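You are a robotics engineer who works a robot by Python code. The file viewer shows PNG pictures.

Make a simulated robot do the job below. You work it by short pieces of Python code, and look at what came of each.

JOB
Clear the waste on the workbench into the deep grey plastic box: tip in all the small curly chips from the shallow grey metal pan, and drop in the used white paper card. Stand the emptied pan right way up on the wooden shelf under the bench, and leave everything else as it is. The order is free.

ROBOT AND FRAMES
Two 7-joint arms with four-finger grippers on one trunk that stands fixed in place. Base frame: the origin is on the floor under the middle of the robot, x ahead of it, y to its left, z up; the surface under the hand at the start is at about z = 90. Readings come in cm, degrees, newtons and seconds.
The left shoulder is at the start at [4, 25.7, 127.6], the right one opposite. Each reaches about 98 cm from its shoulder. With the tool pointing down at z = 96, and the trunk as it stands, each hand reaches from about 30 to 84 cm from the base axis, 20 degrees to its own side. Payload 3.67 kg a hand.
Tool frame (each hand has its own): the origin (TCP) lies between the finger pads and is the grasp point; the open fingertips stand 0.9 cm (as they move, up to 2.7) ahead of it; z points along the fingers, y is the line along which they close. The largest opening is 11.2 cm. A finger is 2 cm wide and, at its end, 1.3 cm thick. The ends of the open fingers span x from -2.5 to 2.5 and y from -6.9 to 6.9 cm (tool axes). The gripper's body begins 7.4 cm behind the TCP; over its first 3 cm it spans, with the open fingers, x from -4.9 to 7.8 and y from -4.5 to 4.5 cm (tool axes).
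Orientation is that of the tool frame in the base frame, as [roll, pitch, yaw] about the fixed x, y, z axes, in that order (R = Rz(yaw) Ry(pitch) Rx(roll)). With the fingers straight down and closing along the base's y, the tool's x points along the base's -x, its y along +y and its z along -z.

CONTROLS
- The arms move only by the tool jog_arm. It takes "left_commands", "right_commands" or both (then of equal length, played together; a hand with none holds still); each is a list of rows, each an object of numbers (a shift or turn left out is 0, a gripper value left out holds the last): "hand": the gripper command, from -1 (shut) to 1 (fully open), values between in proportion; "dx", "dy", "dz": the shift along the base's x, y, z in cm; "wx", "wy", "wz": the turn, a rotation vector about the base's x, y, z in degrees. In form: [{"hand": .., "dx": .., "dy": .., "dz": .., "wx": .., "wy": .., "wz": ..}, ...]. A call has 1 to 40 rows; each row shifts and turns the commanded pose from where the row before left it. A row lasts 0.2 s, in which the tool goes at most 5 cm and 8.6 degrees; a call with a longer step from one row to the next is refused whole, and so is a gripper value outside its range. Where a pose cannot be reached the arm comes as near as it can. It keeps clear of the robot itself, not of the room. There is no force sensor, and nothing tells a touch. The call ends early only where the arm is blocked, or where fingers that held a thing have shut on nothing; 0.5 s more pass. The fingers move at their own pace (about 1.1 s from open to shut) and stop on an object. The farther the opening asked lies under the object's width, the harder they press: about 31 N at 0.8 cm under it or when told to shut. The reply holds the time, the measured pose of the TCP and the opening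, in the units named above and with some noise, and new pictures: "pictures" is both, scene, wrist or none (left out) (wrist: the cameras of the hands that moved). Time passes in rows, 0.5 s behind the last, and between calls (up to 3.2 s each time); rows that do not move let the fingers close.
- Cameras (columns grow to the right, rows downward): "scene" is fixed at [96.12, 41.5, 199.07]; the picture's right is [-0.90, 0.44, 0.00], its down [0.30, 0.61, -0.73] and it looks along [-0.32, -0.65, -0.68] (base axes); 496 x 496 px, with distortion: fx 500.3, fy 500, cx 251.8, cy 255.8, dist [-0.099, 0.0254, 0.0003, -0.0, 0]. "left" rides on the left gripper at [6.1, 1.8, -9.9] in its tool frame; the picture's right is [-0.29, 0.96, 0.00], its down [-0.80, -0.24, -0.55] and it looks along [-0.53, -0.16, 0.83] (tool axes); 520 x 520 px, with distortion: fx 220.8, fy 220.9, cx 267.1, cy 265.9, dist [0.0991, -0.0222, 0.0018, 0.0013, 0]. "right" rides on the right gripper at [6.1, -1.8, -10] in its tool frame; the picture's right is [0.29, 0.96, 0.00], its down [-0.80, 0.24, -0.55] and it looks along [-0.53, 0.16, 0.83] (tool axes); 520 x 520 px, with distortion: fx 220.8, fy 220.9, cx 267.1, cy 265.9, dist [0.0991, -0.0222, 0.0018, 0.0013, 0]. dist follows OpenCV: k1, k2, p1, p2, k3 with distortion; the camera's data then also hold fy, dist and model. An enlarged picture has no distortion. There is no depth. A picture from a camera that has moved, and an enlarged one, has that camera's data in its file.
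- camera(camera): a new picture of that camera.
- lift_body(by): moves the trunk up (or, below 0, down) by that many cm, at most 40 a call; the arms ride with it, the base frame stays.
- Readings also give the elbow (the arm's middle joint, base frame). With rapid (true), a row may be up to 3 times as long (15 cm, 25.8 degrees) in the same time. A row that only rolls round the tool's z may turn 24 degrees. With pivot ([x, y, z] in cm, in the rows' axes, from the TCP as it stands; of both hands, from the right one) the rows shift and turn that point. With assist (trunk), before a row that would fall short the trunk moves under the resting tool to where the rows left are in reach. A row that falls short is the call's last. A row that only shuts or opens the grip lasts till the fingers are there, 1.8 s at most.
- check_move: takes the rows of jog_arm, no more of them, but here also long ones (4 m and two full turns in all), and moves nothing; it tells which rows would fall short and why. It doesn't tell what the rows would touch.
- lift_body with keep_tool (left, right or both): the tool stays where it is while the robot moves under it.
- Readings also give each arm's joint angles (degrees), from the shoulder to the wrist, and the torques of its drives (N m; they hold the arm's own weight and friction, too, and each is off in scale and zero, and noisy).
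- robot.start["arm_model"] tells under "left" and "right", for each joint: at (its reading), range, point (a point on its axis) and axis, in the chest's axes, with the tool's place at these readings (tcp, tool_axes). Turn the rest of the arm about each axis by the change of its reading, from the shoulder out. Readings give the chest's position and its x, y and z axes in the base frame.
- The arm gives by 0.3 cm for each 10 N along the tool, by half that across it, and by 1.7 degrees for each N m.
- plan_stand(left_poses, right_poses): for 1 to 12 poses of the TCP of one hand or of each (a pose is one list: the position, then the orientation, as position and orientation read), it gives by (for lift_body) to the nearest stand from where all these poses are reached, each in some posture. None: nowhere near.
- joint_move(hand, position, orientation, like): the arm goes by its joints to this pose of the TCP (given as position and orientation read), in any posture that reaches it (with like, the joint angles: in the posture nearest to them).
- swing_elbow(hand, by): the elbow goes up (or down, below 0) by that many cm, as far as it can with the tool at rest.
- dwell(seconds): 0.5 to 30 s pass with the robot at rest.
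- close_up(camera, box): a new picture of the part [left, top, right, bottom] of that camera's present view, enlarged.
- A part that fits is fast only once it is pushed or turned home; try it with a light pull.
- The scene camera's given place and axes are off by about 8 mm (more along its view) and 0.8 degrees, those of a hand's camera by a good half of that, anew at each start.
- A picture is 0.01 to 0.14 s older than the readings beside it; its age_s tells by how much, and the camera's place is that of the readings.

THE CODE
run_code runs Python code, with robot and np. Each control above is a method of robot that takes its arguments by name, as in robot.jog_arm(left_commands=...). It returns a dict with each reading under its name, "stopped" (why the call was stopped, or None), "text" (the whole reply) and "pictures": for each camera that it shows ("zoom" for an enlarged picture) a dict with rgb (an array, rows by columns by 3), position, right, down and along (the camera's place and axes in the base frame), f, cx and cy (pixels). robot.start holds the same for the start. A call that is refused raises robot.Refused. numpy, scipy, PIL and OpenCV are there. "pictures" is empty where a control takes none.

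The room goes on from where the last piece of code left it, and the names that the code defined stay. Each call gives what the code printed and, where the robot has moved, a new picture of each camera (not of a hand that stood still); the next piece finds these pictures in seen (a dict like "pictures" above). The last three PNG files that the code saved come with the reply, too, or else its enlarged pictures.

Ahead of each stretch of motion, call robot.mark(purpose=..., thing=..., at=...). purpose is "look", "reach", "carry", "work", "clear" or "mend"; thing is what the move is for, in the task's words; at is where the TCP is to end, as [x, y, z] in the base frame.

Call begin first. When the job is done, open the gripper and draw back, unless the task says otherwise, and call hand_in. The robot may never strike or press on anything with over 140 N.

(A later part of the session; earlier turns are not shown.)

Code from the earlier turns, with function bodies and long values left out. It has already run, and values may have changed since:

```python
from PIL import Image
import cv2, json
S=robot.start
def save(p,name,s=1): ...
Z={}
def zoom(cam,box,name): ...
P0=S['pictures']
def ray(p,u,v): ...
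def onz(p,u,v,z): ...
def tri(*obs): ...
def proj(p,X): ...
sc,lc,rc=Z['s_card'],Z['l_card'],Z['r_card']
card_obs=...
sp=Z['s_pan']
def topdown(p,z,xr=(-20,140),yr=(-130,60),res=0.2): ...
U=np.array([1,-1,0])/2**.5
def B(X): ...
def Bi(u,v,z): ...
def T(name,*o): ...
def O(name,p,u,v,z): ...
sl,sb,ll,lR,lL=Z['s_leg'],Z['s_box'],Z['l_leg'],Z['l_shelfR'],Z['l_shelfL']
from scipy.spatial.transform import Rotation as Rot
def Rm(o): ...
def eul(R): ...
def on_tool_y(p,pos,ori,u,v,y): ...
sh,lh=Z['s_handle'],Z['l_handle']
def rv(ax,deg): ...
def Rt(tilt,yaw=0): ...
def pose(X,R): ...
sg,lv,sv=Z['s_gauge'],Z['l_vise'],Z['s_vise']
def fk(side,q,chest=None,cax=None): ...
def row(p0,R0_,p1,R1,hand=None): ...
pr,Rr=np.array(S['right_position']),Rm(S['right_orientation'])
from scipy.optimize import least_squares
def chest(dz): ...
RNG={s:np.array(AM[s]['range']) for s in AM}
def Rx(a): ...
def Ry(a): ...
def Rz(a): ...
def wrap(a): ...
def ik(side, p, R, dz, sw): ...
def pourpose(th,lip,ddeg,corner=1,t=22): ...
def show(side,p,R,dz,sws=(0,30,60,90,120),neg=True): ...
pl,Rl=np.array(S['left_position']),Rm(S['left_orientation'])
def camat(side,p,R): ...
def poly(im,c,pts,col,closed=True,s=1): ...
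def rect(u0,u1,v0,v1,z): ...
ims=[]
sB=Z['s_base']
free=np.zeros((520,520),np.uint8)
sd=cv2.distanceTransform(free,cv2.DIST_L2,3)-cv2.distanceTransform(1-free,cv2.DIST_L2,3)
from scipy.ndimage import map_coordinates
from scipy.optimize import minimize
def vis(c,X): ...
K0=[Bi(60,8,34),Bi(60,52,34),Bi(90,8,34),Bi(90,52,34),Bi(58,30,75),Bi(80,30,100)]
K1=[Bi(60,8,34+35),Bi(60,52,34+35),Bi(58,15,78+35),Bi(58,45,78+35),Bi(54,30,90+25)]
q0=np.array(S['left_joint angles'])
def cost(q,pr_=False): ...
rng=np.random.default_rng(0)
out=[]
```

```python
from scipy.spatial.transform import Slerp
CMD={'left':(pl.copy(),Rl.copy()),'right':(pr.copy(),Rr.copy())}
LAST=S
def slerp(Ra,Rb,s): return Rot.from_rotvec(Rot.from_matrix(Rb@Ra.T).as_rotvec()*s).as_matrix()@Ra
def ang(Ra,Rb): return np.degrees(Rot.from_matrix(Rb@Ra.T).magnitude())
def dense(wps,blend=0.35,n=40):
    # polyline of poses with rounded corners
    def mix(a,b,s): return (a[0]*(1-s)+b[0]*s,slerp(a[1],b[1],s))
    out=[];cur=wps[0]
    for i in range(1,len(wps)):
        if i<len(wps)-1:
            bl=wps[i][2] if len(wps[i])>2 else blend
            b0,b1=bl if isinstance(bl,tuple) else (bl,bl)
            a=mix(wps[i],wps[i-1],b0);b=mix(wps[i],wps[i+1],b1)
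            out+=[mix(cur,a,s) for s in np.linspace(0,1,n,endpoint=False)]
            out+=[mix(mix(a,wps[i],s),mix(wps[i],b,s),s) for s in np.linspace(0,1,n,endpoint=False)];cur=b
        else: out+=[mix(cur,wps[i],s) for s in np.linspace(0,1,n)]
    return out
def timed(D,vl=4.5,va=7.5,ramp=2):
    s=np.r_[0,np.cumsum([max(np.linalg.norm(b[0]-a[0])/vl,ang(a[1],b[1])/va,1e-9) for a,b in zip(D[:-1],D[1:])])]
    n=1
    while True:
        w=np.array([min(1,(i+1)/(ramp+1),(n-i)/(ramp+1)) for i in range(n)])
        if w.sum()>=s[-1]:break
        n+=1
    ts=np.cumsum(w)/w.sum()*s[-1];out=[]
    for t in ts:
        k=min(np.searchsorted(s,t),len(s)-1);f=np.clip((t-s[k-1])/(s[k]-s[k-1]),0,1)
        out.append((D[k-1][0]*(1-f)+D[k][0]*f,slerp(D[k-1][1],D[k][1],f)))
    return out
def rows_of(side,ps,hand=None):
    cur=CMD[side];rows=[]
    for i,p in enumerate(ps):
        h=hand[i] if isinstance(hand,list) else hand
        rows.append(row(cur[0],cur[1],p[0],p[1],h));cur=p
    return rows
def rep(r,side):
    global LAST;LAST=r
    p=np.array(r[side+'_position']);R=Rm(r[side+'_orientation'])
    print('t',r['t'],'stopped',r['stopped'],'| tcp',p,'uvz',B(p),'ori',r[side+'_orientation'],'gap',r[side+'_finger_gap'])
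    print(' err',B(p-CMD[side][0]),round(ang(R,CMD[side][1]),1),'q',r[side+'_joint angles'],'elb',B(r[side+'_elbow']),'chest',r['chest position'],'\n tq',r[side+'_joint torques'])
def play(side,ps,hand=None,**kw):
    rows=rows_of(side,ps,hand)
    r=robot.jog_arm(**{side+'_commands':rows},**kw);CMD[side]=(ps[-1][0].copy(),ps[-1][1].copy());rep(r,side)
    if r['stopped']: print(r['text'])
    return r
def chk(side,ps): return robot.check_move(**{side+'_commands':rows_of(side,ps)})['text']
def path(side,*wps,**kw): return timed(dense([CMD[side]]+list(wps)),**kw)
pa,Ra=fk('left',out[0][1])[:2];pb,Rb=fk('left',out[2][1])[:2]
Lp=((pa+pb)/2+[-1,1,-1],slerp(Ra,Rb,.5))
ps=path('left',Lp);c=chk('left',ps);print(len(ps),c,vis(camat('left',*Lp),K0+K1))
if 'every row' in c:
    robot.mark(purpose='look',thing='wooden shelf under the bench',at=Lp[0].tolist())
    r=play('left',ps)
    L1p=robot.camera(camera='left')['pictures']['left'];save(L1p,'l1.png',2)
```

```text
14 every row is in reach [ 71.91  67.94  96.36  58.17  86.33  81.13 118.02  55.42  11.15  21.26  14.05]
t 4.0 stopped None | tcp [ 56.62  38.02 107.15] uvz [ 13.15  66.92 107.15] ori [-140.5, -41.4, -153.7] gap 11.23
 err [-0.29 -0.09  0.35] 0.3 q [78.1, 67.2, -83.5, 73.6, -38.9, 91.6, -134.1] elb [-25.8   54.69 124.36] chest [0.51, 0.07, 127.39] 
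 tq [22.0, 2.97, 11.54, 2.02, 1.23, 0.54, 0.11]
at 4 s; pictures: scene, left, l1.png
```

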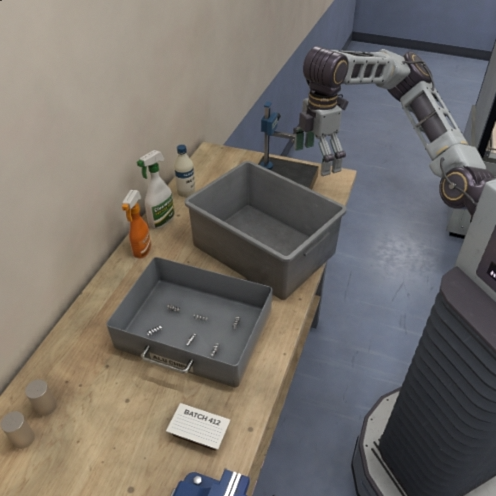

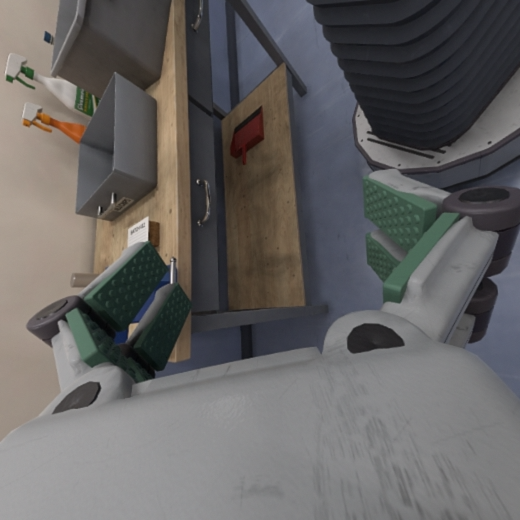

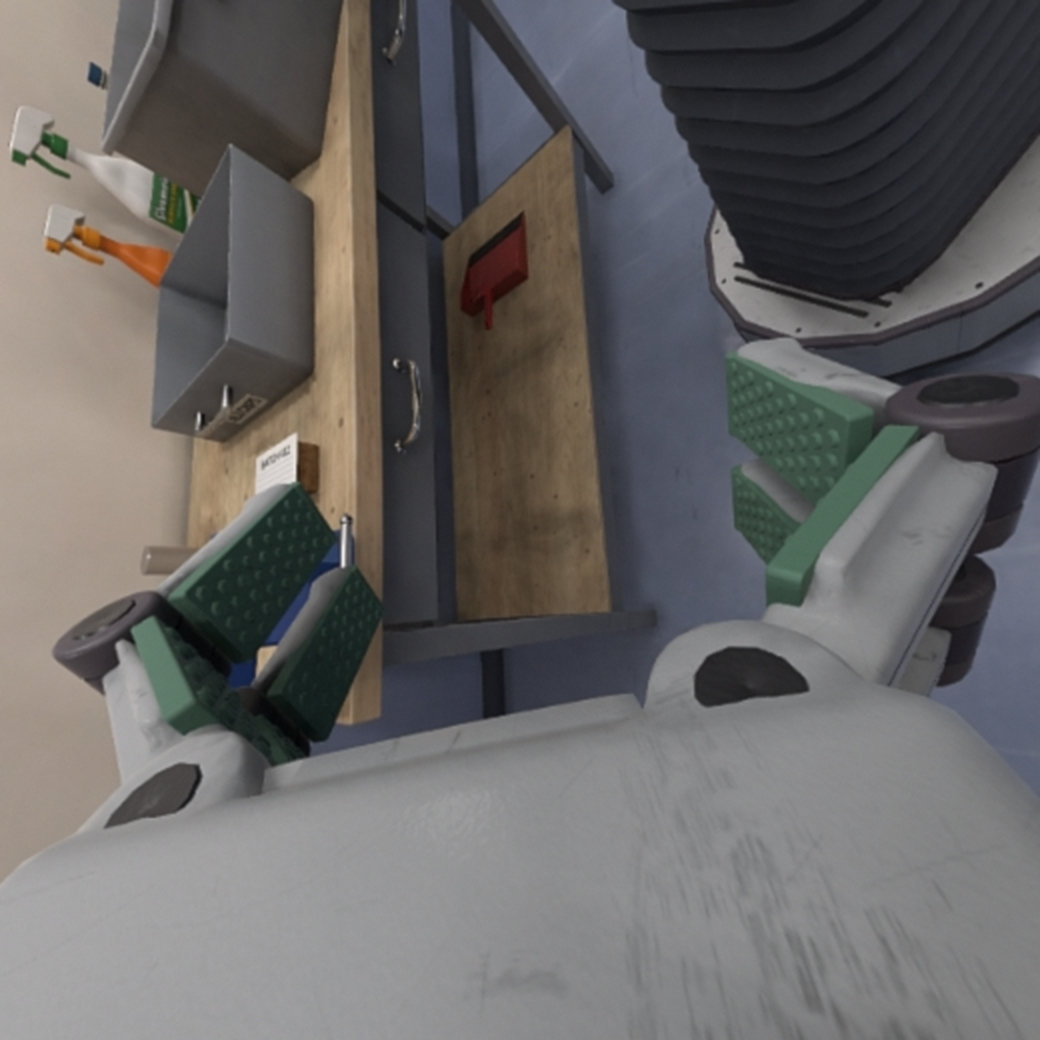

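```python
zoom('left',[120,140,230,250],'l1_dr')
zoom('left',[160,170,340,350],'l1_sh')
zoom('left',[60,60,230,230],'l1_pan');
```

```text
l1_dr {'position': array([ 53.05,  44.85, 116.06]), 'right': array([-0.49,  0.58, -0.65]), 'down': array([ 0.81,  0.59, -0.09]), 'along': array([ 0.33, -0.57, -0.76]), 'f': 1073.1, 'cx': 693.3, 'cy': 595.3, 'age_s': 0.037, 'rgb': (520, 520, 3)}
l1_sh {'position': array([ 53.05,  44.85, 116.06]), 'right': array([-0.49,  0.58, -0.65]), 'down': array([ 0.81,  0.59, -0.09]), 'along': array([ 0.33, -0.57, -0.76]), 'f': 648.2, 'cx': 308.4, 'cy': 277.0, 'age_s': 0.037, 'rgb': (520, 520, 3)}
l1_pan {'position': array([ 53.05,  44.85, 116.06]), 'right': array([-0.49,  0.58, -0.65]), 'down': array([ 0.81,  0.59, -0.09]), 'along': array([ 0.33, -0.57, -0.76]), 'f': 717.2, 'cx': 633.9, 'cy': 630.7, 'age_s': 0.037, 'rgb': (520, 520, 3)}
at 4 s; pictures: l1_dr.png, l1_sh.png, l1_pan.png
```

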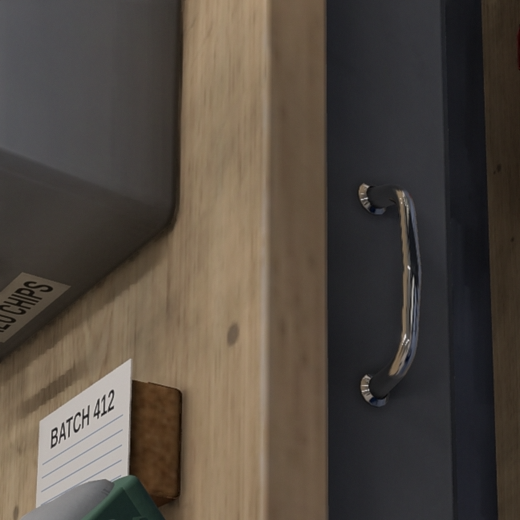

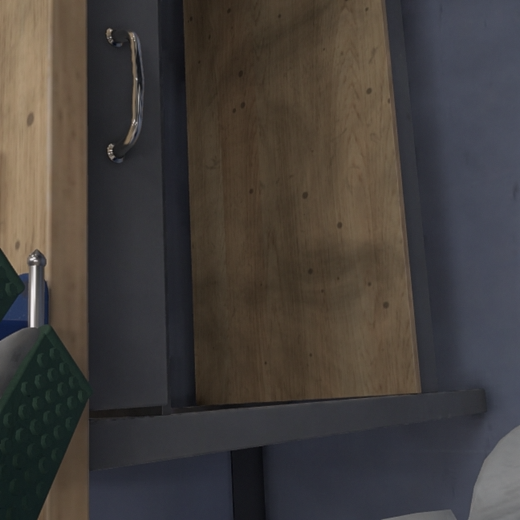

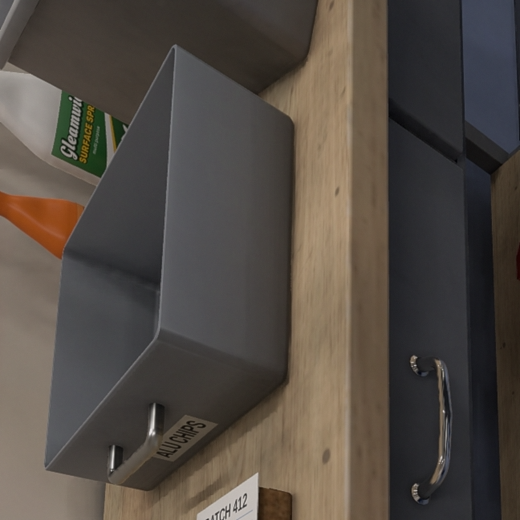

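```python
d1,s1,p1=Z['l1_dr'],Z['l1_sh'],Z['l1_pan']
def onu(p,a,b,u):
    o,d=ray(p,a,b);return o+d*(u-o@U)/(d@U)
T('card TR',(d1,131.5,358.5),*card_obs['TR']);T('card TL',(d1,39,422),*card_obs['TL'])
T('knot2',(d1,233,334),(lc,359,50),(rc,442,84),(sv,465,125))
T('pan rim NL',(p1,160,331),(sp,380,369),(lc,165,165),(rc,278,163))
T('pan rim NR',(p1,175,45),(sp,472,156),(P0['right'],274.5,236))
T('pan rim FL',(p1,46,467),(sp,22,260),(P0['right'],211,350.5))
T('dr handle mid',(d1,414,272),(ll,148,198))
T('shelf knot',(s1,386,305),(ll,261,131));T('shelf knot',(s1,369,91),(lL,165,153));T('shelf knot',(s1,305,195),(ll,35,155))
T('shelf L corner',(s1,418,393),(ll,381,153));T('shelf R corner',(L1p,284,62.5),(sl,248,279),(lR,110,107))
T('vise bar',(s1,37,250),(lv,232,92))
for a in [(266,260),(350,20)]: O('top edge',d1 if a[0]<300 else p1,*a,90.8)
print('top lower edge',B(onu(d1,327,260,54.3)))
for u in (57,58,59):
    print(u,'roots',B(onu(d1,372,198,u)),B(onu(d1,373,389,u)),'bottom',B(onu(d1,447,260,u)),B(onu(s1,168,405,u)),B(onu(p1,464,160,u)))
O('shelf back',s1,191,200,33.8);O('dustpan handle',L1p,244.5,164,37)
```

```text
card TR [ 75.6  -11.96  93.72] uvz [61.92 45.   93.72] [0.57 0.27 0.44 0.27]
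card TL [ 84.57 -20.95  93.73] uvz [74.62 44.99 93.73] [0.66 0.36 0.37 0.2 ]
knot2 [71.78 -9.29 90.52] uvz [57.32 44.18 90.52] [0.59 0.49 0.31 0.24]
pan rim NL [ 69.89 -20.61 100.47] uvz [ 63.99  34.84 100.47] [0.55 0.48 0.32 0.18]
pan rim NR [ 51.28 -38.98 100.44] uvz [ 63.82   8.7  100.44] [0.87 0.67 0.31]
pan rim FL [ 94.52 -45.74 100.28] uvz [ 99.18  34.49 100.28] [0.64 0.52 0.32]
dr handle mid [ 66.6  -13.33  79.46] uvz [56.51 37.67 79.46] [0.27 0.27]
shelf knot [86.29 -7.51 22.96] uvz [66.32 55.7  22.96] [0.27 0.27]
shelf knot [ 58.47 -34.93  23.17] uvz [66.04 16.64 23.17] [0.31 0.31]
shelf knot [ 81.13 -35.65  23.19] uvz [82.58 32.17 23.19] [0.3 0.3]
shelf L corner [93.74  6.29 22.43] uvz [61.83 70.74 22.43] [0.32 0.32]
shelf R corner [  0.25 -85.16  25.98] uvz [ 60.39 -60.04  25.98] [1.5  1.64 0.55]
vise bar [75.24  7.63 94.5 ] uvz [47.81 58.6  94.5 ] [0.12 0.12]
top edge [67.61 -7.81 90.8 ] uvz [53.33 42.29 90.8 ]
top edge [ 43.23 -32.5   90.8 ] uvz [53.55  7.59 90.8 ]
top lower edge [54.3  40.53 86.84]
57 roots [57.   33.91 82.24] [57.   45.9  82.31] bottom [57.   35.99 76.86] [57.   69.9  76.77] [57.    9.27 76.8 ]
58 roots [58.   33.22 81.58] [58.   45.44 81.65] bottom [58.   35.34 76.09] [58.   69.92 76.01] [58.    8.1  76.04]
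59 roots [59.   32.53 80.92] [59.   44.98 80.99] bottom [59.   34.69 75.33] [59.   69.93 75.24] [59.    6.93 75.27]
shelf back [ 94.92 -52.17  33.8 ] uvz [104.01  30.23  33.8 ]
dustpan handle [ 54.34 -63.43  37.  ] uvz [83.28 -6.43 37.  ]
at 4 s; pictures: none, as the robot has not moved
```

```python
def cid(p):
    return p.get('cid')
for k in P0:P0[k]['cid']=k
for k,p in Z.items():p['cid']={'s':'scene','l':'left','r':'right'}[k[0]]
L1p['cid']='left'
def zoom(cam,box,name):
    p=robot.close_up(camera=cam,box=[int(round(b)) for b in box])['pictures']['zoom'];p['cid']=cam;Z[name]=p;save(p,name+'.png');return p
OBS={'cTL':card_obs['TL']+[(d1,39,422),(Z['l_card2'],55,350)],'cTR':card_obs['TR']+[(d1,131.5,358.5),(Z['l_card2'],234,80)],'cBR':card_obs['BR']+[(Z['l_card2'],446,172)],'cBL':card_obs['BL']+[(Z['l_card2'],255,427)],
'knot2':[(d1,233,334),(lc,359,50),(rc,442,84),(sv,465,125)],'knot1':[(sl,148,292),(lR,328,428),(P0['right'],285,177.5),(p1,337,52)],
'knot3':[(lc,207,355),(sp,77,468)],'knot4':[(lL,114,264),(p1,337,192),(P0['right'],321,244.5)],
'bolt':[(sv,183,404),(lv,78,271),(rc,428,342)],
'sk1':[(s1,386,305),(ll,261,131)],'sk2':[(s1,369,91),(lL,165,153)],'sk3':[(s1,305,195),(ll,35,155)],'sk4':[(s1,339,225),(ll,116,131)],
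'shR':[(L1p,284,62.5),(sl,248,279),(lR,110,107)],'footR':[(sl,229,437),(lR,220,121),(L1p,301.5,96.5)],
'pNL':[(p1,160,331),(sp,380,369),(lc,165,165),(rc,278,163)],'pFL':[(p1,46,467),(sp,22,260),(P0['right'],211,350.5)],
'hroot':[(sh,398,243),(p1,156,405)],'hroot2':[(sh,141,163),(p1,115,447)]}
LOOSE={'pNL':.3,'pFL':.3,'hroot':.3,'hroot2':.3,'footR':.6,'shR':.4}
KNOWNZ={'footR':0}
COR={k:np.zeros(6) for k in('scene','left','right')}
def cor(p,c=None):
    c=COR[p['cid']] if c is None else c
    A=np.c_[p['right'],p['down'],p['along']];q=dict(p);q['position']=p['position']+A@c[:3]
    A=A@Rot.from_rotvec(np.radians(c[3:])).as_matrix();q['right'],q['down'],q['along']=A.T;return q
def BA(verbose=True):
    names=list(OBS);X0=np.array([tri(*OBS[n])[0] for n in names]);cams=list(COR);data=[]
    for i,n in enumerate(names):
        for p,u,v in OBS[n]:
            A=np.c_[p['right'],p['down'],p['along']];o,d=ray(p,u,v);dist=np.linalg.norm(X0[i]-o)
            sg_=np.sqrt((dist/p['f']*1.0)**2+(dist*0.001)**2+0.04**2+LOOSE.get(n,0)**2)
            data.append((i,cams.index(p['cid']),A,o,np.linalg.solve(A,d),sg_))
    pri=np.array([[.5,.5,.9,.5,.5,.5],[.3,.3,.45,.3,.3,.3],[.3,.3,.45,.3,.3,.3]])
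    def f(x):
        c=x[:18].reshape(3,6);X=x[18:].reshape(-1,3);Rs=Rot.from_rotvec(np.radians(c[:,3:])).as_matrix();res=[(c/pri).ravel()]
        for i,k,A,o,dl,sg_ in data: res.append(np.cross(X[i]-o-A@c[k,:3],A@Rs[k]@dl)/sg_)
        for n,z in KNOWNZ.items():res.append([(X[names.index(n),2]-z)/.2])
        return np.concatenate(res)
    r=least_squares(f,np.r_[np.zeros(18),X0.ravel()],loss='soft_l1')
    for k,c in zip(cams,r.x[:18].reshape(3,6)):COR[k]=c;print(k,c)
    PT={n:X for n,X in zip(names,r.x[18:].reshape(-1,3))};print('cost',r.cost,len(data))
    for n in names:
        if verbose is True or n in verbose: print(n,B(PT[n]),tri(*[(cor(p),u,v) for p,u,v in OBS[n]])[1])
    return PT
PT=BA()
```

```text
scene [ 0.34 -0.03  0.88 -0.38 -0.43 -0.27]
left [ 0.11  0.2  -0.55  0.32  0.4   0.29]
right [-0.18 -0.02  0.29 -0.01 -0.14 -0.43]
cost 37.47766225529462 59
cTL [74.68 45.13 93.31] [0.06 0.02 0.04 0.04 0.02]
cTR [61.94 45.14 93.31] [0.05 0.02 0.02 0.04 0.02]
cBR [61.94 52.77 93.32] [0.03 0.07 0.02 0.03]
cBL [74.67 52.77 93.35] [0.04 0.05 0.07 0.02]
knot2 [57.33 44.32 90.07] [0.02 0.03 0.05 0.08]
knot1 [57.72  1.   89.1 ] [0.94 0.72 0.76 2.13]
knot3 [88.15 47.42 90.13] [0.01 0.01]
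knot4 [55.96 21.19 90.03] [0.02 0.02 0.  ]
bolt [63.68 60.21 92.18] [0.03 0.01 0.03]
sk1 [64.49 55.89 24.43] [0.01 0.01]
sk2 [64.24 17.17 24.15] [0.02 0.02]
sk3 [80.54 32.53 24.35] [0.03 0.03]
sk4 [72.91 40.1  24.51] [0.02 0.02]
shR [ 60.33 -61.47  23.46] [0.13 0.12 0.1 ]
footR [ 60.29 -61.12   0.01] [0.39 1.34 1.68]
pNL [ 64.07  34.93 100.07] [0.22 0.21 0.08 0.28]
pFL [99.28 34.53 99.85] [0.15 0.18 0.06]
hroot [75.69 35.32 96.64] [0.14 0.14]
hroot2 [87.67 35.25 96.63] [0.14 0.14]
at 4 s; pictures: none, as the robot has not moved
```

```python
OBS['knot1']=OBS['knot1'][:3];OBS.pop('footR');KNOWNZ={}
PT=BA(['cTL','cBR','knot2','knot1','sk1','sk3','pNL','pFL'])
Rg=Rt(40);pg=Bi(67.8,48.95,93.9);ppre=pg+Bi(-10,0,17)
show('right',ppre,Rg,0,(30,40,50,60))
qs=np.array(LAST['right_joint angles'])
qg=[q for q,mg,e,w in ik('right',ppre,Rg,0,45) if mg>0 and q[5]<0][0]
for s in np.linspace(0,1,11):
    p,R,pts,_=fk('right',qs+(qg-qs)*s);print(round(s,1),B(p),'wr',B(pts[5]),'elb',B(pts[3]))
```

```text
scene [ 0.12 -0.08  0.22 -0.3  -0.34 -0.22]
left [ 0.18  0.03 -0.36  0.12  0.28  0.25]
right [-0.11 -0.01  0.46 -0.   -0.25 -0.31]
cost 5.870044713177062 55
cTL [74.85 45.15 93.23] [0.03 0.02 0.06 0.05 0.02]
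cBR [62.1  52.79 93.21] [0.01 0.07 0.03 0.03]
knot2 [57.47 44.34 89.98] [0.01 0.02 0.03 0.03]
knot1 [57.41  1.29 90.02] [0.01 0.1  0.11]
sk1 [65.06 55.98 23.91] [0. 0.]
sk3 [81.19 32.56 23.86] [0.01 0.01]
pNL [ 64.18  34.93 100.  ] [0.2  0.19 0.08 0.28]
pFL [99.53 34.53 99.82] [0.09 0.08 0.09]
  sw 30 [  62.   -7.  -38.   61.   -8. -106.   71.] m 9 elb [ 39.  12. 114.] wr [ 44.  49. 128.]
  sw 40 [  66.   -3.  -46.   61.    2. -106.   76.] m 9 elb [ 41.  11. 115.] wr [ 44.  49. 128.]
  sw 50 [  70.    0.  -54.   61.   12. -106.   80.] m 9 elb [ 43.  10. 117.] wr [ 44.  49. 128.]
  sw 60 [  75.    3.  -63.   61.   22. -104.   85.] m 11 elb [ 45.  10. 120.] wr [ 44.  49. 128.]
0.0 [ 57.52  -5.42 134.4 ] wr [ 57.53  -5.47 156.54] elb [ 41.51 -39.52 142.73]
0.1 [ 64.22  -6.61 130.99] wr [ 63.73  -8.89 153.01] elb [ 44.6  -39.86 136.22]
0.2 [ 69.89  -6.22 125.94] wr [ 69.2   -9.81 147.78] elb [ 47.44 -38.31 129.84]
0.3 [ 74.16  -3.74 119.96] wr [ 73.48  -7.82 141.71] elb [ 49.87 -34.96 124.02]
0.4 [ 76.78   0.92 113.92] wr [ 76.12  -2.91 135.71] elb [ 51.72 -30.03 119.11]
0.5 [ 77.62   7.49 108.67] wr [ 76.71   4.49 130.59] elb [ 52.8  -23.86 115.39]
0.6 [ 76.71  15.44 104.92] wr [ 74.93  13.66 126.92] elb [ 52.94 -16.84 113.03]
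0.7 [ 74.16  24.14 103.13] wr [ 70.6   23.66 124.98] elb [ 52.    -9.43 112.08]
0.8 [ 70.14  32.98 103.53] wr [ 63.75  33.46 124.72] elb [ 49.9   -2.1  112.45]
0.9 [ 64.7   41.41 106.17] wr [ 54.6   42.15 125.85] elb [ 46.59   4.71 113.95]
1.0 [ 57.8   48.95 110.91] wr [ 43.56  48.96 127.87] elb [ 42.13  10.6  116.32]
at 4 s; pictures: none, as the robot has not moved
```

```python
CMD['right']=(np.array(LAST['right_position']),Rm(LAST['right_orientation']))
for mid in [(Bi(64,0,122),Rt(40)),(Bi(60,5,120),Rt(35)),(Bi(70,0,125),Rt(45,20)),(Bi(66,-3,118),Rt(20)),(Bi(72,10,120),Rt(40,30))]:
    print(B(mid[0]),chk('right',path('right',mid,(ppre,Rg),(pg,Rg)))[:200])
for pe,t,sw in ((Bi(54,48.95,116),40,60),(Bi(54,48.95,116),40,80),(Bi(56,48.95,114),40,75)):
    qg=[q for q,mg,e,w in ik('right',pe,Rt(t),0,sw) if mg>0 and q[5]<0][0];print(qg)
    for s in np.linspace(.3,1,8):
        p,R,pts,_=fk('right',qs+(qg-qs)*s);print(round(s,1),B(p),'wr',B(pts[5]),'elb',B(pts[3]))
```

```text
[ 64.  -0. 122.] right hand would fall short: row 16, 17, 18, 19, 20, 21, 22, 23 (row 16: joint 1, 2 at its end (1 is at the shoulder); short by 3.0 cm and 0.0 degrees; another posture of the arm reaches the last pose
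[ 60.   5. 120.] right hand would fall short: row 15, 16, 17, 18, 19, 20, 21, 22 (row 15: joint 1, 2 at its end (1 is at the shoulder); short by 3.8 cm and 0.0 degrees; another posture of the arm reaches the last pose
[ 70.  -0. 125.] every row is in reach
[ 66.  -3. 118.] right hand would fall short: row 15, 16, 17, 18, 19, 20, 21, 22 (row 15: joint 1, 2 at its end (1 is at the shoulder); short by 1.8 cm and 1.0 degrees; another posture of the arm reaches the last pose
[ 72.  10. 120.] right hand would fall short: row 13, 14, 15, 16, 17, 18, 19, 20 (row 13: joint 1, 2 at its end (1 is at the shoulder); short by 1.0 cm and 1.0 degrees; another posture of the arm reaches the last pose
[  77.54    1.39  -61.84   64.28   23.03 -110.88   85.76]
0.3 [ 71.93  -3.05 120.21] wr [ 72.85  -7.14 141.95] elb [ 49.89 -35.01 124.54]
0.4 [ 73.88   2.2  114.84] wr [ 75.1   -1.66 136.6 ] elb [ 52.01 -29.96 120.09]
0.5 [ 74.15   9.25 110.51] wr [ 75.2    6.26 132.43] elb [ 53.42 -23.64 116.98]
0.6 [ 72.8   17.44 107.8 ] wr [ 72.85  15.72 129.87] elb [ 53.92 -16.5  115.36]
0.7 [ 69.97  26.06 106.99] wr [ 67.91  25.66 129.03] elb [ 53.31  -9.03 115.22]
0.8 [ 65.86  34.48 108.15] wr [ 60.49  35.06 129.63] elb [ 51.48  -1.7  116.41]
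0.9 [ 60.55  42.24 111.23] wr [ 50.93  43.02 131.15] elb [ 48.36   5.02 118.64]
1.0 [ 54.    48.95 116.01] wr [ 39.77  48.96 132.97] elb [ 43.99  10.76 121.56]
[  88.14    5.17  -79.02   64.28   43.14 -105.44   94.53]
0.3 [ 70.33  -1.85 119.83] wr [ 72.95  -6.68 141.28] elb [ 49.83 -35.19 125.16]
0.4 [ 71.66   4.01 114.69] wr [ 74.91  -0.62 136.09] elb [ 52.19 -30.1  121.2 ]
0.5 [ 71.36  11.49 110.73] wr [ 74.58   7.8  132.32] elb [ 53.92 -23.76 118.75]
0.6 [ 69.59  19.74 108.36] wr [ 71.73  17.49 130.28] elb [ 54.75 -16.65 117.91]
0.7 [ 66.68  28.03 107.71] wr [ 66.4   27.3  129.84] elb [ 54.46  -9.28 118.62]
0.8 [ 63.    35.81 108.79] wr [ 58.9   36.23 130.55] elb [ 52.9   -2.15 120.64]
0.9 [ 58.78  42.83 111.57] wr [ 49.78  43.56 131.79] elb [ 50.01   4.31 123.63]
1.0 [ 54.01  48.95 116.01] wr [ 39.77  48.96 132.97] elb [ 45.82   9.76 127.14]
[  84.13    5.4   -75.33   62.71   37.51 -104.21   91.75]
0.3 [ 71.19  -2.33 119.6 ] wr [ 73.27  -7.02 141.14] elb [ 49.77 -35.28 125.12]
0.4 [ 72.82   3.26 114.14] wr [ 75.42  -1.24 135.67] elb [ 52.05 -30.31 120.99]
0.5 [ 72.82  10.52 109.78] wr [ 75.35   6.95 131.48] elb [ 53.7  -24.1  118.27]
0.6 [ 71.33  18.69 106.99] wr [ 72.82  16.52 128.97] elb [ 54.48 -17.09 117.1 ]
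0.7 [ 68.65  27.05 105.99] wr [ 67.84  26.38 128.11] elb [ 54.2   -9.77 117.41]
0.8 [ 65.12  35.06 106.84] wr [ 60.65  35.51 128.52] elb [ 52.7   -2.62 119.04]
0.9 [ 60.92  42.42 109.53] wr [ 51.74  43.17 129.67] elb [ 49.91   3.94 121.65]
1.0 [ 56.01  48.95 114.01] wr [ 41.77  48.96 130.97] elb [ 45.88   9.55 124.87]
at 4 s; pictures: scene
```

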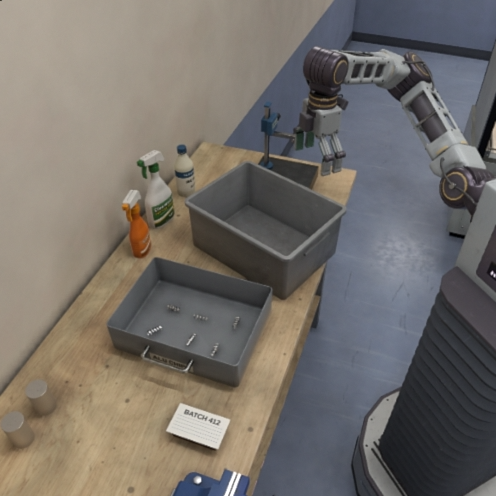

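```python
pnear=pg+Bi(-4.5,0,7)
def pourlist(lip,dd=-90,cn=1,t=22,ths=(45,90,120,145)): return [pourpose(th,lip,dd,cn,t)[:2] for th in ths]
later=[(pg,Rg),(pg+Bi(-2,-3,12),Rg),(Bi(72,10,116),Rg),(Bi(75,-15,114),Rt(40,0)),(Bi(77,10,116),Rt(30)),(Bi(80,34.5,107),Rt(22)),(Bi(81.5,34.5,98.5),Rt(22))]
for mid in [(Bi(70,0,125),Rt(45,20)),(Bi(70,2,124),Rt(45,10)),(Bi(72,0,124),Rt(45,0)),(Bi(74,0,124),Rt(40,0)),(Bi(74,0,124),Rt(45,15)),(Bi(68,0,125),Rt(45,20)),(Bi(70,3,125),Rt(45,20)),(Bi(70,0,123),Rt(45,20)),(Bi(72,-2,123),Rt(45,20)),(Bi(70,0,125),Rt(50,20))]:
    ps=path('right',mid,(pg+Bi(-8,-2,15),Rg),(pnear,Rg))
    print(B(mid[0]),len(ps),chk('right',ps+later)[:160])
```

```text
[ 70.  -0. 125.] 21 every row is in reach
[ 70.   2. 124.] 21 every row is in reach
[ 72.  -0. 124.] 22 right hand would fall short: row 16, 17, 18, 19, 20, 21, 22, 23, 24, 25, 28, 29 (row 16: joint 1, 2 at its end (1 is at the shoulder); short by 1.0 cm and 0.0 d
[ 74.  -0. 124.] 22 right hand would fall short: row 16, 17, 18, 19, 20, 21, 22, 23, 24, 25, 28, 29 (row 16: joint 1, 2 at its end (1 is at the shoulder); short by 1.2 cm and 0.0 d
[ 74.  -0. 124.] 21 every row is in reach
[ 68.  -0. 125.] 21 every row is in reach
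[ 70.   3. 125.] 21 every row is in reach
[ 70.  -0. 123.] 21 every row is in reach
[ 72.  -2. 123.] 21 every row is in reach
[ 70.  -0. 125.] 22 every row is in reach
at 4 s; pictures: scene
```

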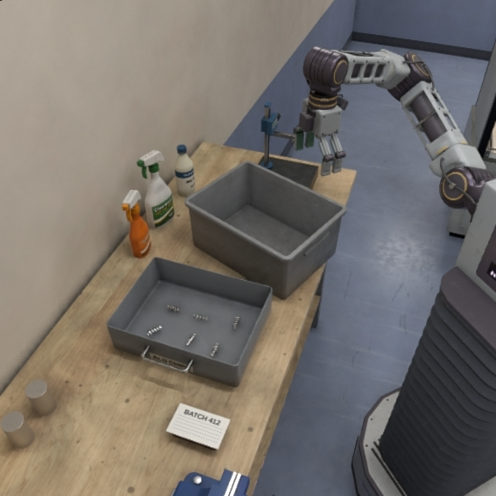

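```python
def H(gap): return 2*gap/11.2-1
ps=path('right',(Bi(70,2,124.5),Rt(45,20)),(pg+Bi(-8,-2,15),Rg),(pnear,Rg));c=chk('right',ps+later);print(c)
if 'every row' in c:
    robot.mark(purpose='reach',thing='used white paper card',at=pg.tolist())
    r=play('right',ps,H(10))
def snap(cam,name=None,s=2):
    p=robot.camera(camera=cam)['pictures'][cam];p['cid']=cam
    if name: save(p,name+'.png',s)
    return p
R1=snap('right')
im=np.array(Image.fromarray(R1['rgb']).resize((1040,1040),Image.LANCZOS))
poly(im,cor(R1),[PT[k] for k in('cTL','cTR','cBR','cBL')],(255,0,0),s=2);save(im,'r1.png')
```

```text
every row is in reach
t 10.3 stopped None | tcp [ 79.   -10.16 101.05] uvz [ 63.05  48.68 101.05] ori [179.9, 40.2, 134.7] gap 10.01
 err [-0.25 -0.27  0.15] 0.3 q [67.1, 3.8, -60.7, 54.3, 14.9, -93.5, 83.8] elb [ 44.24   8.44 115.56] chest [0.63, 0.27, 127.42] 
 tq [28.32, -2.34, 7.09, 6.67, -0.95, 0.22, 0.12]
at 10 s; pictures: scene, right, r1.png
```

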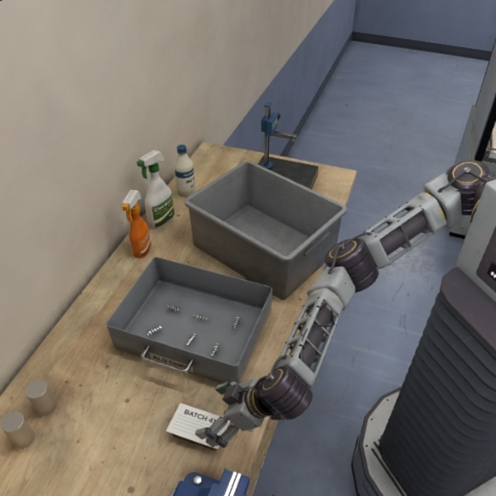

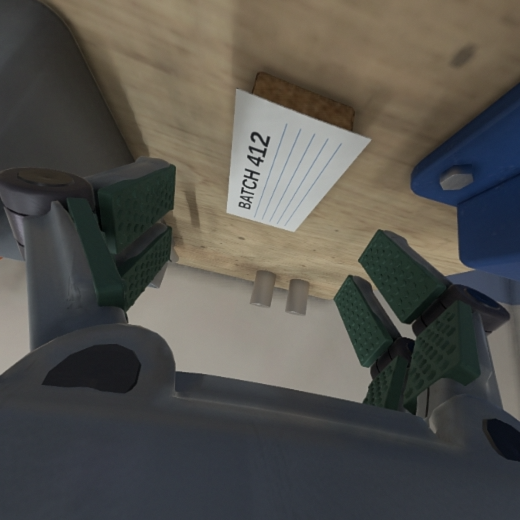

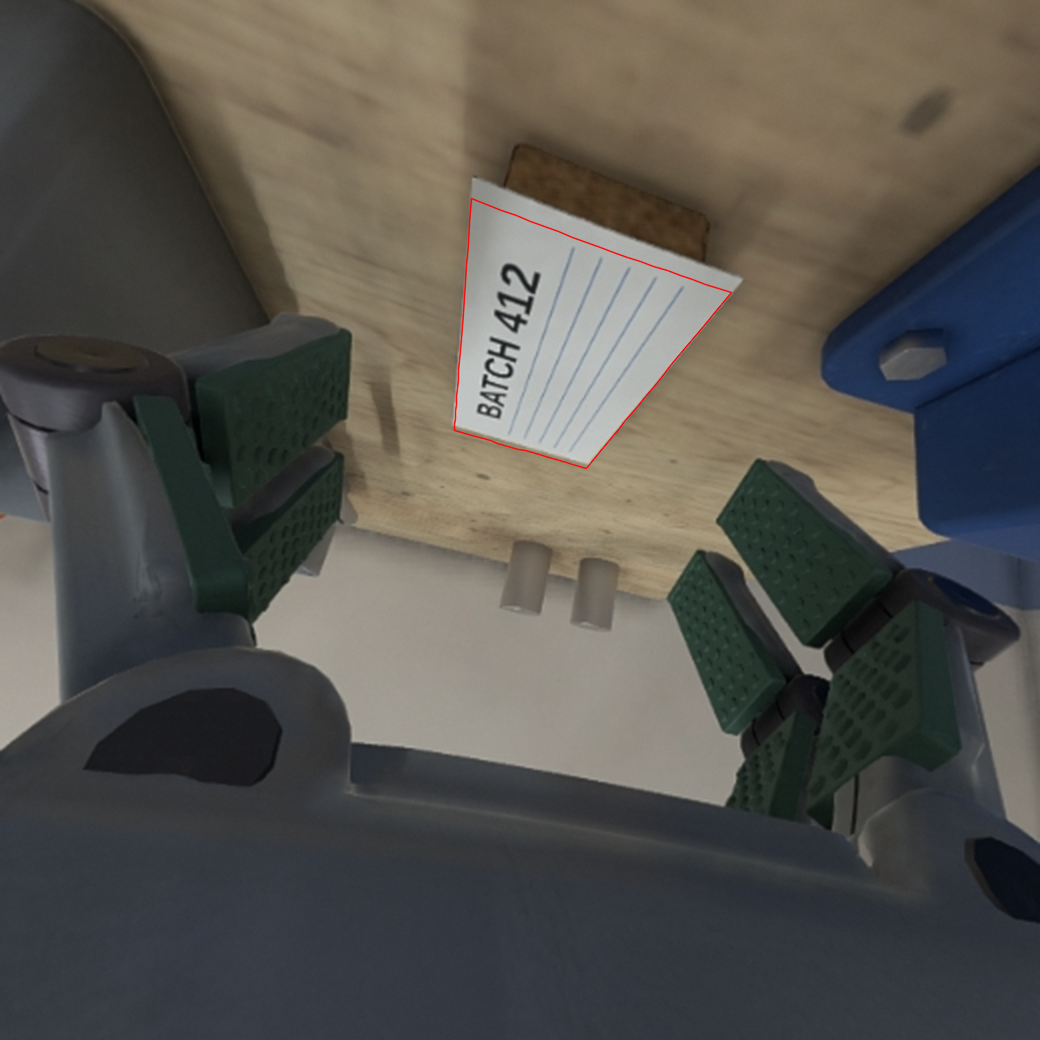

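```python
for k,a in dict(cTR=(474,177),cBR=(743,279),cBL=(587,463),cTL=(453,425),bolt=(912,362),knot2=(927,111)).items(): OBS[k].append((R1,a[0]/2-.25,a[1]/2-.25))
PT=BA(['cTL','cTR','cBR','cBL','knot2','knot1','sk1','pNL','pFL'])
cc=np.mean([PT[k] for k in('cTL','cTR','cBR','cBL')],0);print(B(cc))
def sync(side='right'): CMD[side]=(np.array(LAST[side+'_position']),Rm(LAST[side+'_orientation']))
c1=cor(R1)
for a in [(759,461),(717,521),(702,551),(668,596),(880,570),(815,645)]: print('+y',on_tool_y(c1,LAST['right_position'],LAST['right_orientation'],a[0]/2,a[1]/2,5.0))
for a in [(351,333),(347,417),(344,456),(341,515)]: print('-y',on_tool_y(c1,LAST['right_position'],LAST['right_orientation'],a[0]/2,a[1]/2,-5.0))
```

```text
scene [ 0.15 -0.02  0.88 -0.37 -0.28 -0.31]
left [ 0.11  0.01 -0.13  0.26  0.35  0.27]
right [-0.42 -0.13  0.97 -0.03  0.22 -0.23]
cost 216.33093929023062 61
cTL [74.57 45.05 93.16] [0.03 0.04 0.05 0.06 0.04 0.07]
cTR [61.89 45.06 93.19] [0.01 0.01 0.04 0.03 0.02 0.  ]
cBR [61.88 52.61 93.22] [0.04 0.06 0.06 0.04 0.08]
cBL [74.57 52.63 93.19] [0.02 0.06 0.04 0.06 0.12]
knot2 [57.22 44.35 90.05] [1.87 2.39 2.76 0.83 6.79]
knot1 [57.27  1.4  89.98] [0.04 0.07 0.04]
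sk1 [64.58 55.77 24.51] [0.02 0.02]
pNL [64.02 34.87 99.91] [0.19 0.22 0.09 0.3 ]
pFL [99.11 34.47 99.67] [0.13 0.12 0.15]
[68.23 48.84 93.19]
+y [2.43 5.   1.62]
+y [0.46 5.   1.72]
+y [-0.5   5.    1.54]
+y [-2.55  5.    1.78]
+y [ 2.51  5.   -2.92]
+y [ 0.72  5.   -3.03]
-y [ 2.67 -5.    0.97]
-y [ 0.83 -5.    1.02]
-y [-0.15 -5.    0.98]
-y [-1.95 -5.    1.08]
at 10 s; pictures: none, as the robot has not moved
```

```python
OBS['knot2'].pop();OBS['knot5']=[(R1,463.3,55.3),(lc,484,135),(rc,469,232),(lv,45,174)]
PT=BA(['cTL','cTR','cBR','cBL','knot2','knot5','sk1','pNL','pFL'])
cc=np.mean([PT[k] for k in('cTL','cTR','cBR','cBL')],0);print(B(cc))
pg=cc+Bi(-0.3,0,0.65)
if abs(pg[2]-93.9)<.3:
    sync();r=play('right',path('right',(pg,Rg),vl=2.5),H(10))
    zoom('left',[100,170,200,270],'l_g');zoom('scene',[150,370,260,480],'s_g')
```

```text
scene [ 0.14  0.02  0.55 -0.32 -0.34 -0.34]
left [ 0.2   0.02 -0.19  0.21  0.31  0.18]
right [-0.22 -0.01  0.91 -0.04 -0.04 -0.43]
cost 7.628014182389765 64
cTL [74.69 45.16 93.17] [0.02 0.03 0.05 0.04 0.03 0.04]
cTR [61.98 45.16 93.15] [0.02 0.01 0.03 0.03 0.02 0.03]
cBR [61.97 52.76 93.16] [0.01 0.07 0.03 0.03 0.01]
cBL [74.68 52.76 93.18] [0.02 0.06 0.03 0.05 0.09]
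knot2 [57.38 44.33 89.93] [0.01 0.02 0.02 0.02]
sk1 [64.79 55.84 24.2 ] [0. 0.]
pNL [64.1  34.95 99.92] [0.2  0.2  0.09 0.29]
pFL [99.27 34.61 99.73] [0.11 0.12 0.11]
knot5 [59.3  55.19 90.04] [0.04 0.04 0.01 0.05]
[68.33 48.96 93.17]
t 12.6 stopped None | tcp [ 82.83 -13.46  93.88] uvz [68.09 49.05 93.88] ori [-179.6, 39.9, 135.4] gap 10.01
 err [0.06 0.09 0.06] 0.4 q [67.0, -1.1, -60.5, 35.4, 13.6, -78.8, 81.3] elb [ 41.68  10.18 115.7 ] chest [0.64, 0.28, 127.42] 
 tq [28.74, -1.72, 4.44, 6.65, -0.99, 0.16, 0.17]
at 13 s; pictures: scene, right, l_g.png, s_g.png
```

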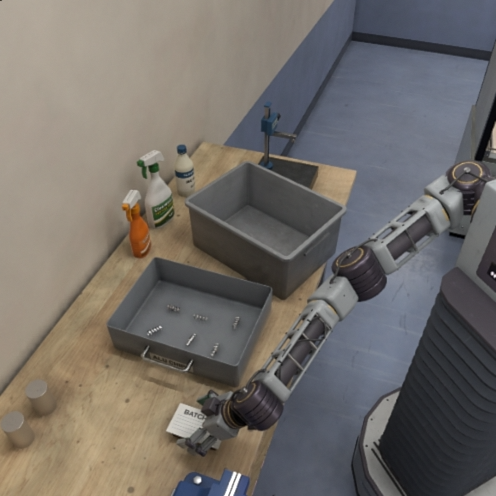

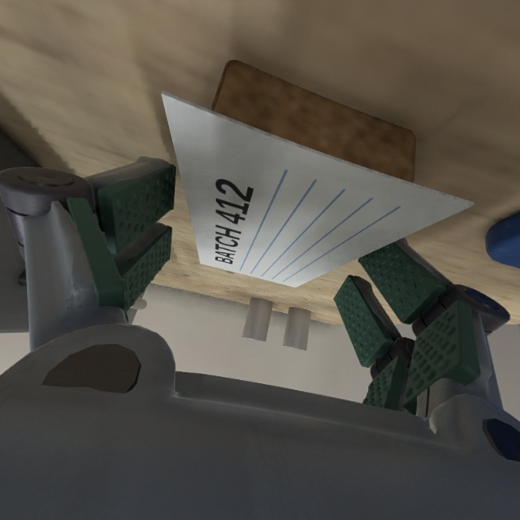

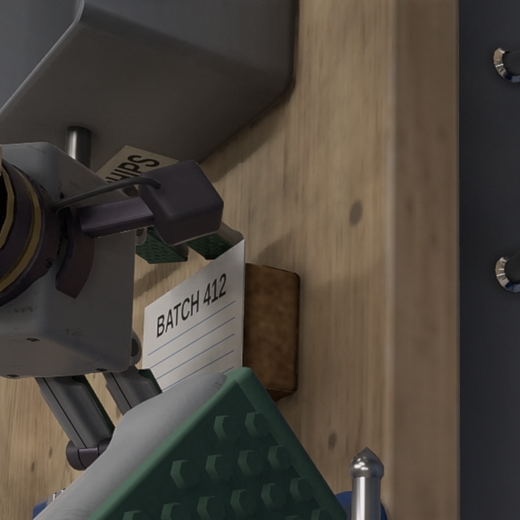

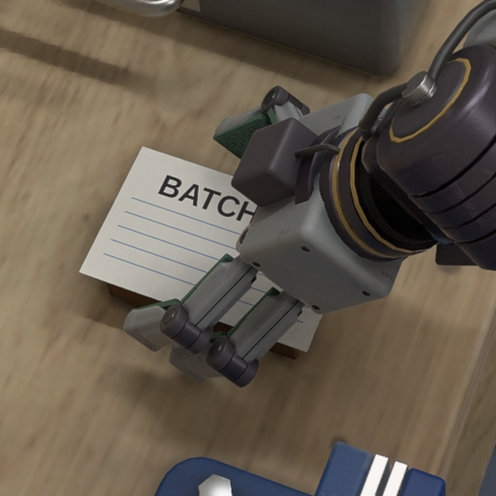

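```python
r=robot.jog_arm(right_commands=[{'hand':H(7.15)}]);rep(r,'right')
pdrop=Bi(75,-16,112.5)
if 7.2<r['right_finger_gap']<7.8:
    robot.mark(purpose='carry',thing='used white paper card',at=pdrop.tolist())
    sync();r=play('right',path('right',(pg+Bi(-1,-1,8),Rg),vl=3.5))
    zoom('left',[80,170,190,280],'l_g')
```

```text
t 13.7 stopped None | tcp [ 82.84 -13.46  93.86] uvz [68.09 49.06 93.86] ori [-179.4, 39.8, 135.5] gap 7.6
 err [0.07 0.1  0.04] 0.5 q [67.1, -1.4, -60.5, 34.8, 13.6, -78.7, 81.1] elb [ 41.42  10.44 115.35] chest [0.64, 0.28, 127.42] 
 tq [29.31, -2.71, 4.31, 6.71, -0.95, 0.17, 0.13]
t 15.7 stopped None | tcp [ 81.35 -13.39 101.78] uvz [ 66.99  48.05 101.78] ori [179.8, 40.2, 135.1] gap 7.6
 err [-0.04  0.1  -0.04] 0.3 q [68.0, 4.6, -57.7, 50.8, 14.0, -90.3, 79.6] elb [ 44.46   8.04 115.92] chest [0.64, 0.26, 127.42] 
 tq [29.5, -1.72, 5.86, 6.7, -1.07, 0.27, 0.19]
at 16 s; pictures: scene, right, l_g.png
```

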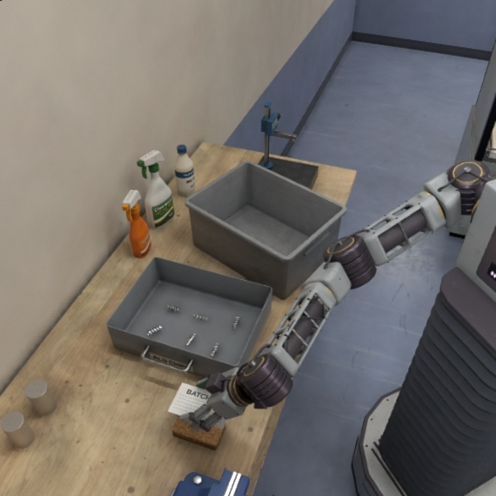

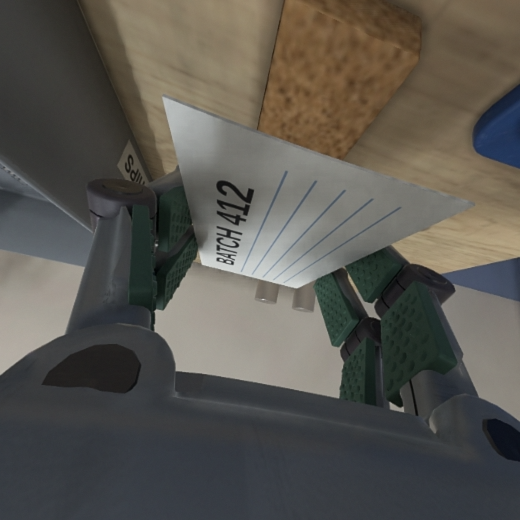

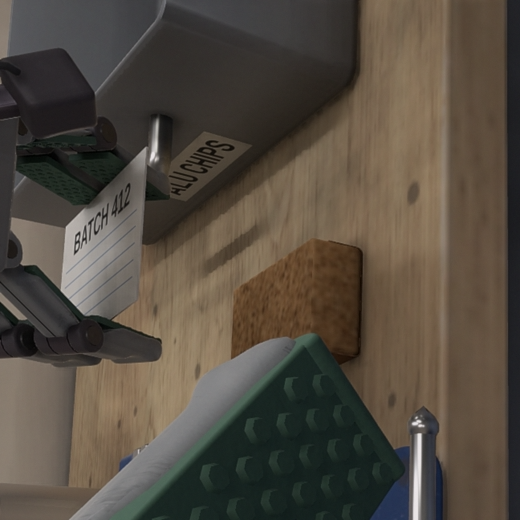

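```python
def simik(side,q,ps,dz=0,k0=0,qref=None,Wt=np.ones(7),sub=4):
    q=np.array(q,float);res=[];ch=chest(dz);cur=fk(side,q,ch)[:2]
    qref=RNG[side].mean(1) if qref is None else qref
    for P_ in ps:
        n=max(sub,int(np.linalg.norm(P_[0]-cur[0])),int(ang(cur[1],P_[1])/2))
        for s in list(np.linspace(0,1,n+1)[1:])+[1]:
            pt,Rtg=cur[0]*(1-s)+P_[0]*s,slerp(cur[1],P_[1],s)
            p,R,pts,ax=fk(side,q,ch);J=np.r_[np.cross(ax,(p-pts)/100).T,ax.T]
            e=np.r_[(pt-p)/100,Rot.from_matrix(Rtg@R.T).as_rotvec()];w=Wt.copy()
            for it in range(3):
                Jp=(w[:,None]*J.T)@np.linalg.inv(J@(w[:,None]*J.T)+1e-5*np.eye(6))
                dq=np.degrees(Jp@e+(np.eye(7)-Jp@J)@(w*k0*np.radians(qref-q)))
                bad=((q+dq)<RNG[side][:,0])&(dq<0)|((q+dq)>RNG[side][:,1])&(dq>0)
                if not bad.any():break
                w=np.where(bad,0,w)
            q=q+dq
        cur=P_;res.append(q.copy())
    return res
def mk(start,*wps,**kw): return timed(dense([start]+list(wps)),**kw)
psL=mk((pl,Rl),Lp);pg0=Bi(67.8,48.95,93.9)
psR=mk((pr,Rr),(Bi(70,2,124.5),Rt(45,20)),(pg0+Bi(-8,-2,15),Rg),(pnear,Rg))
print('true L [78.1, 67.2, -83.5, 73.6, -38.9, 91.6, -134.1]  R [67.1, 3.8, -60.7, 54.3, 14.9, -93.5, 83.8]')
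for k0 in (0,.003,.01,.03):
    print(k0,simik('left',S['left_joint angles'],psL,k0=k0)[-1],simik('right',S['right_joint angles'],psR,k0=k0)[-1])
p,R,pts,_=fk('right',LAST['right_joint angles'],LAST['chest position'],LAST['chest axes']);print(B(p),eul(R),B(pts[3]),LAST['chest axes'])
X=tri((cor(sb),297,349),(cor(P0['right']),281,232),(cor(P0['left']),86,241))[0];zb=X[2]+.3;print(B(X))
BOX=[onz(cor(sb),*a,zb) for a in [(24,192),(191,82),(462,208),(298,351)]];print([B(b) for b in BOX],B(np.mean(BOX,0)))
```

```text
true L [78.1, 67.2, -83.5, 73.6, -38.9, 91.6, -134.1]  R [67.1, 3.8, -60.7, 54.3, 14.9, -93.5, 83.8]
0 [  66.67   64.66  -68.02   72.02  -45.06   94.25 -131.47] [-63.58 146.57  53.29  98.34  69.49 -75.57 111.4 ]
0.003 [  63.12   63.96  -62.7    72.02  -47.24   95.33 -130.43] [-63.8  146.47  53.51  98.31  69.31 -75.69 111.35]
0.01 [  57.51   62.4   -53.95   72.02  -51.03   97.32 -128.7 ] [-65.03 145.91  54.78  98.17  68.31 -76.39 111.08]
0.03 [  51.58   59.9   -43.98   72.02  -55.81  100.02 -126.67] [ 57.52  -7.46 -32.94  50.34 -14.26 -91.52  70.52]
[ 66.6   47.92 102.14] [179.71  40.34 134.99] [ 44.4    8.63 115.94] [[1.0, 0.0, -0.0054], [0.0, 1.0, -0.002], [0.0054, 0.002, 1.0]]
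[ 61.17   5.01 107.71]
[array([ 97.39,  -8.92, 108.01]), array([ 87.35, -36.32, 108.01]), array([ 50.44, -22.37, 108.01]), array([ 61.1 ,   5.5 , 108.01])] [ 74.07 -15.53 108.01]
at 16 s; pictures: none, as the robot has not moved
```

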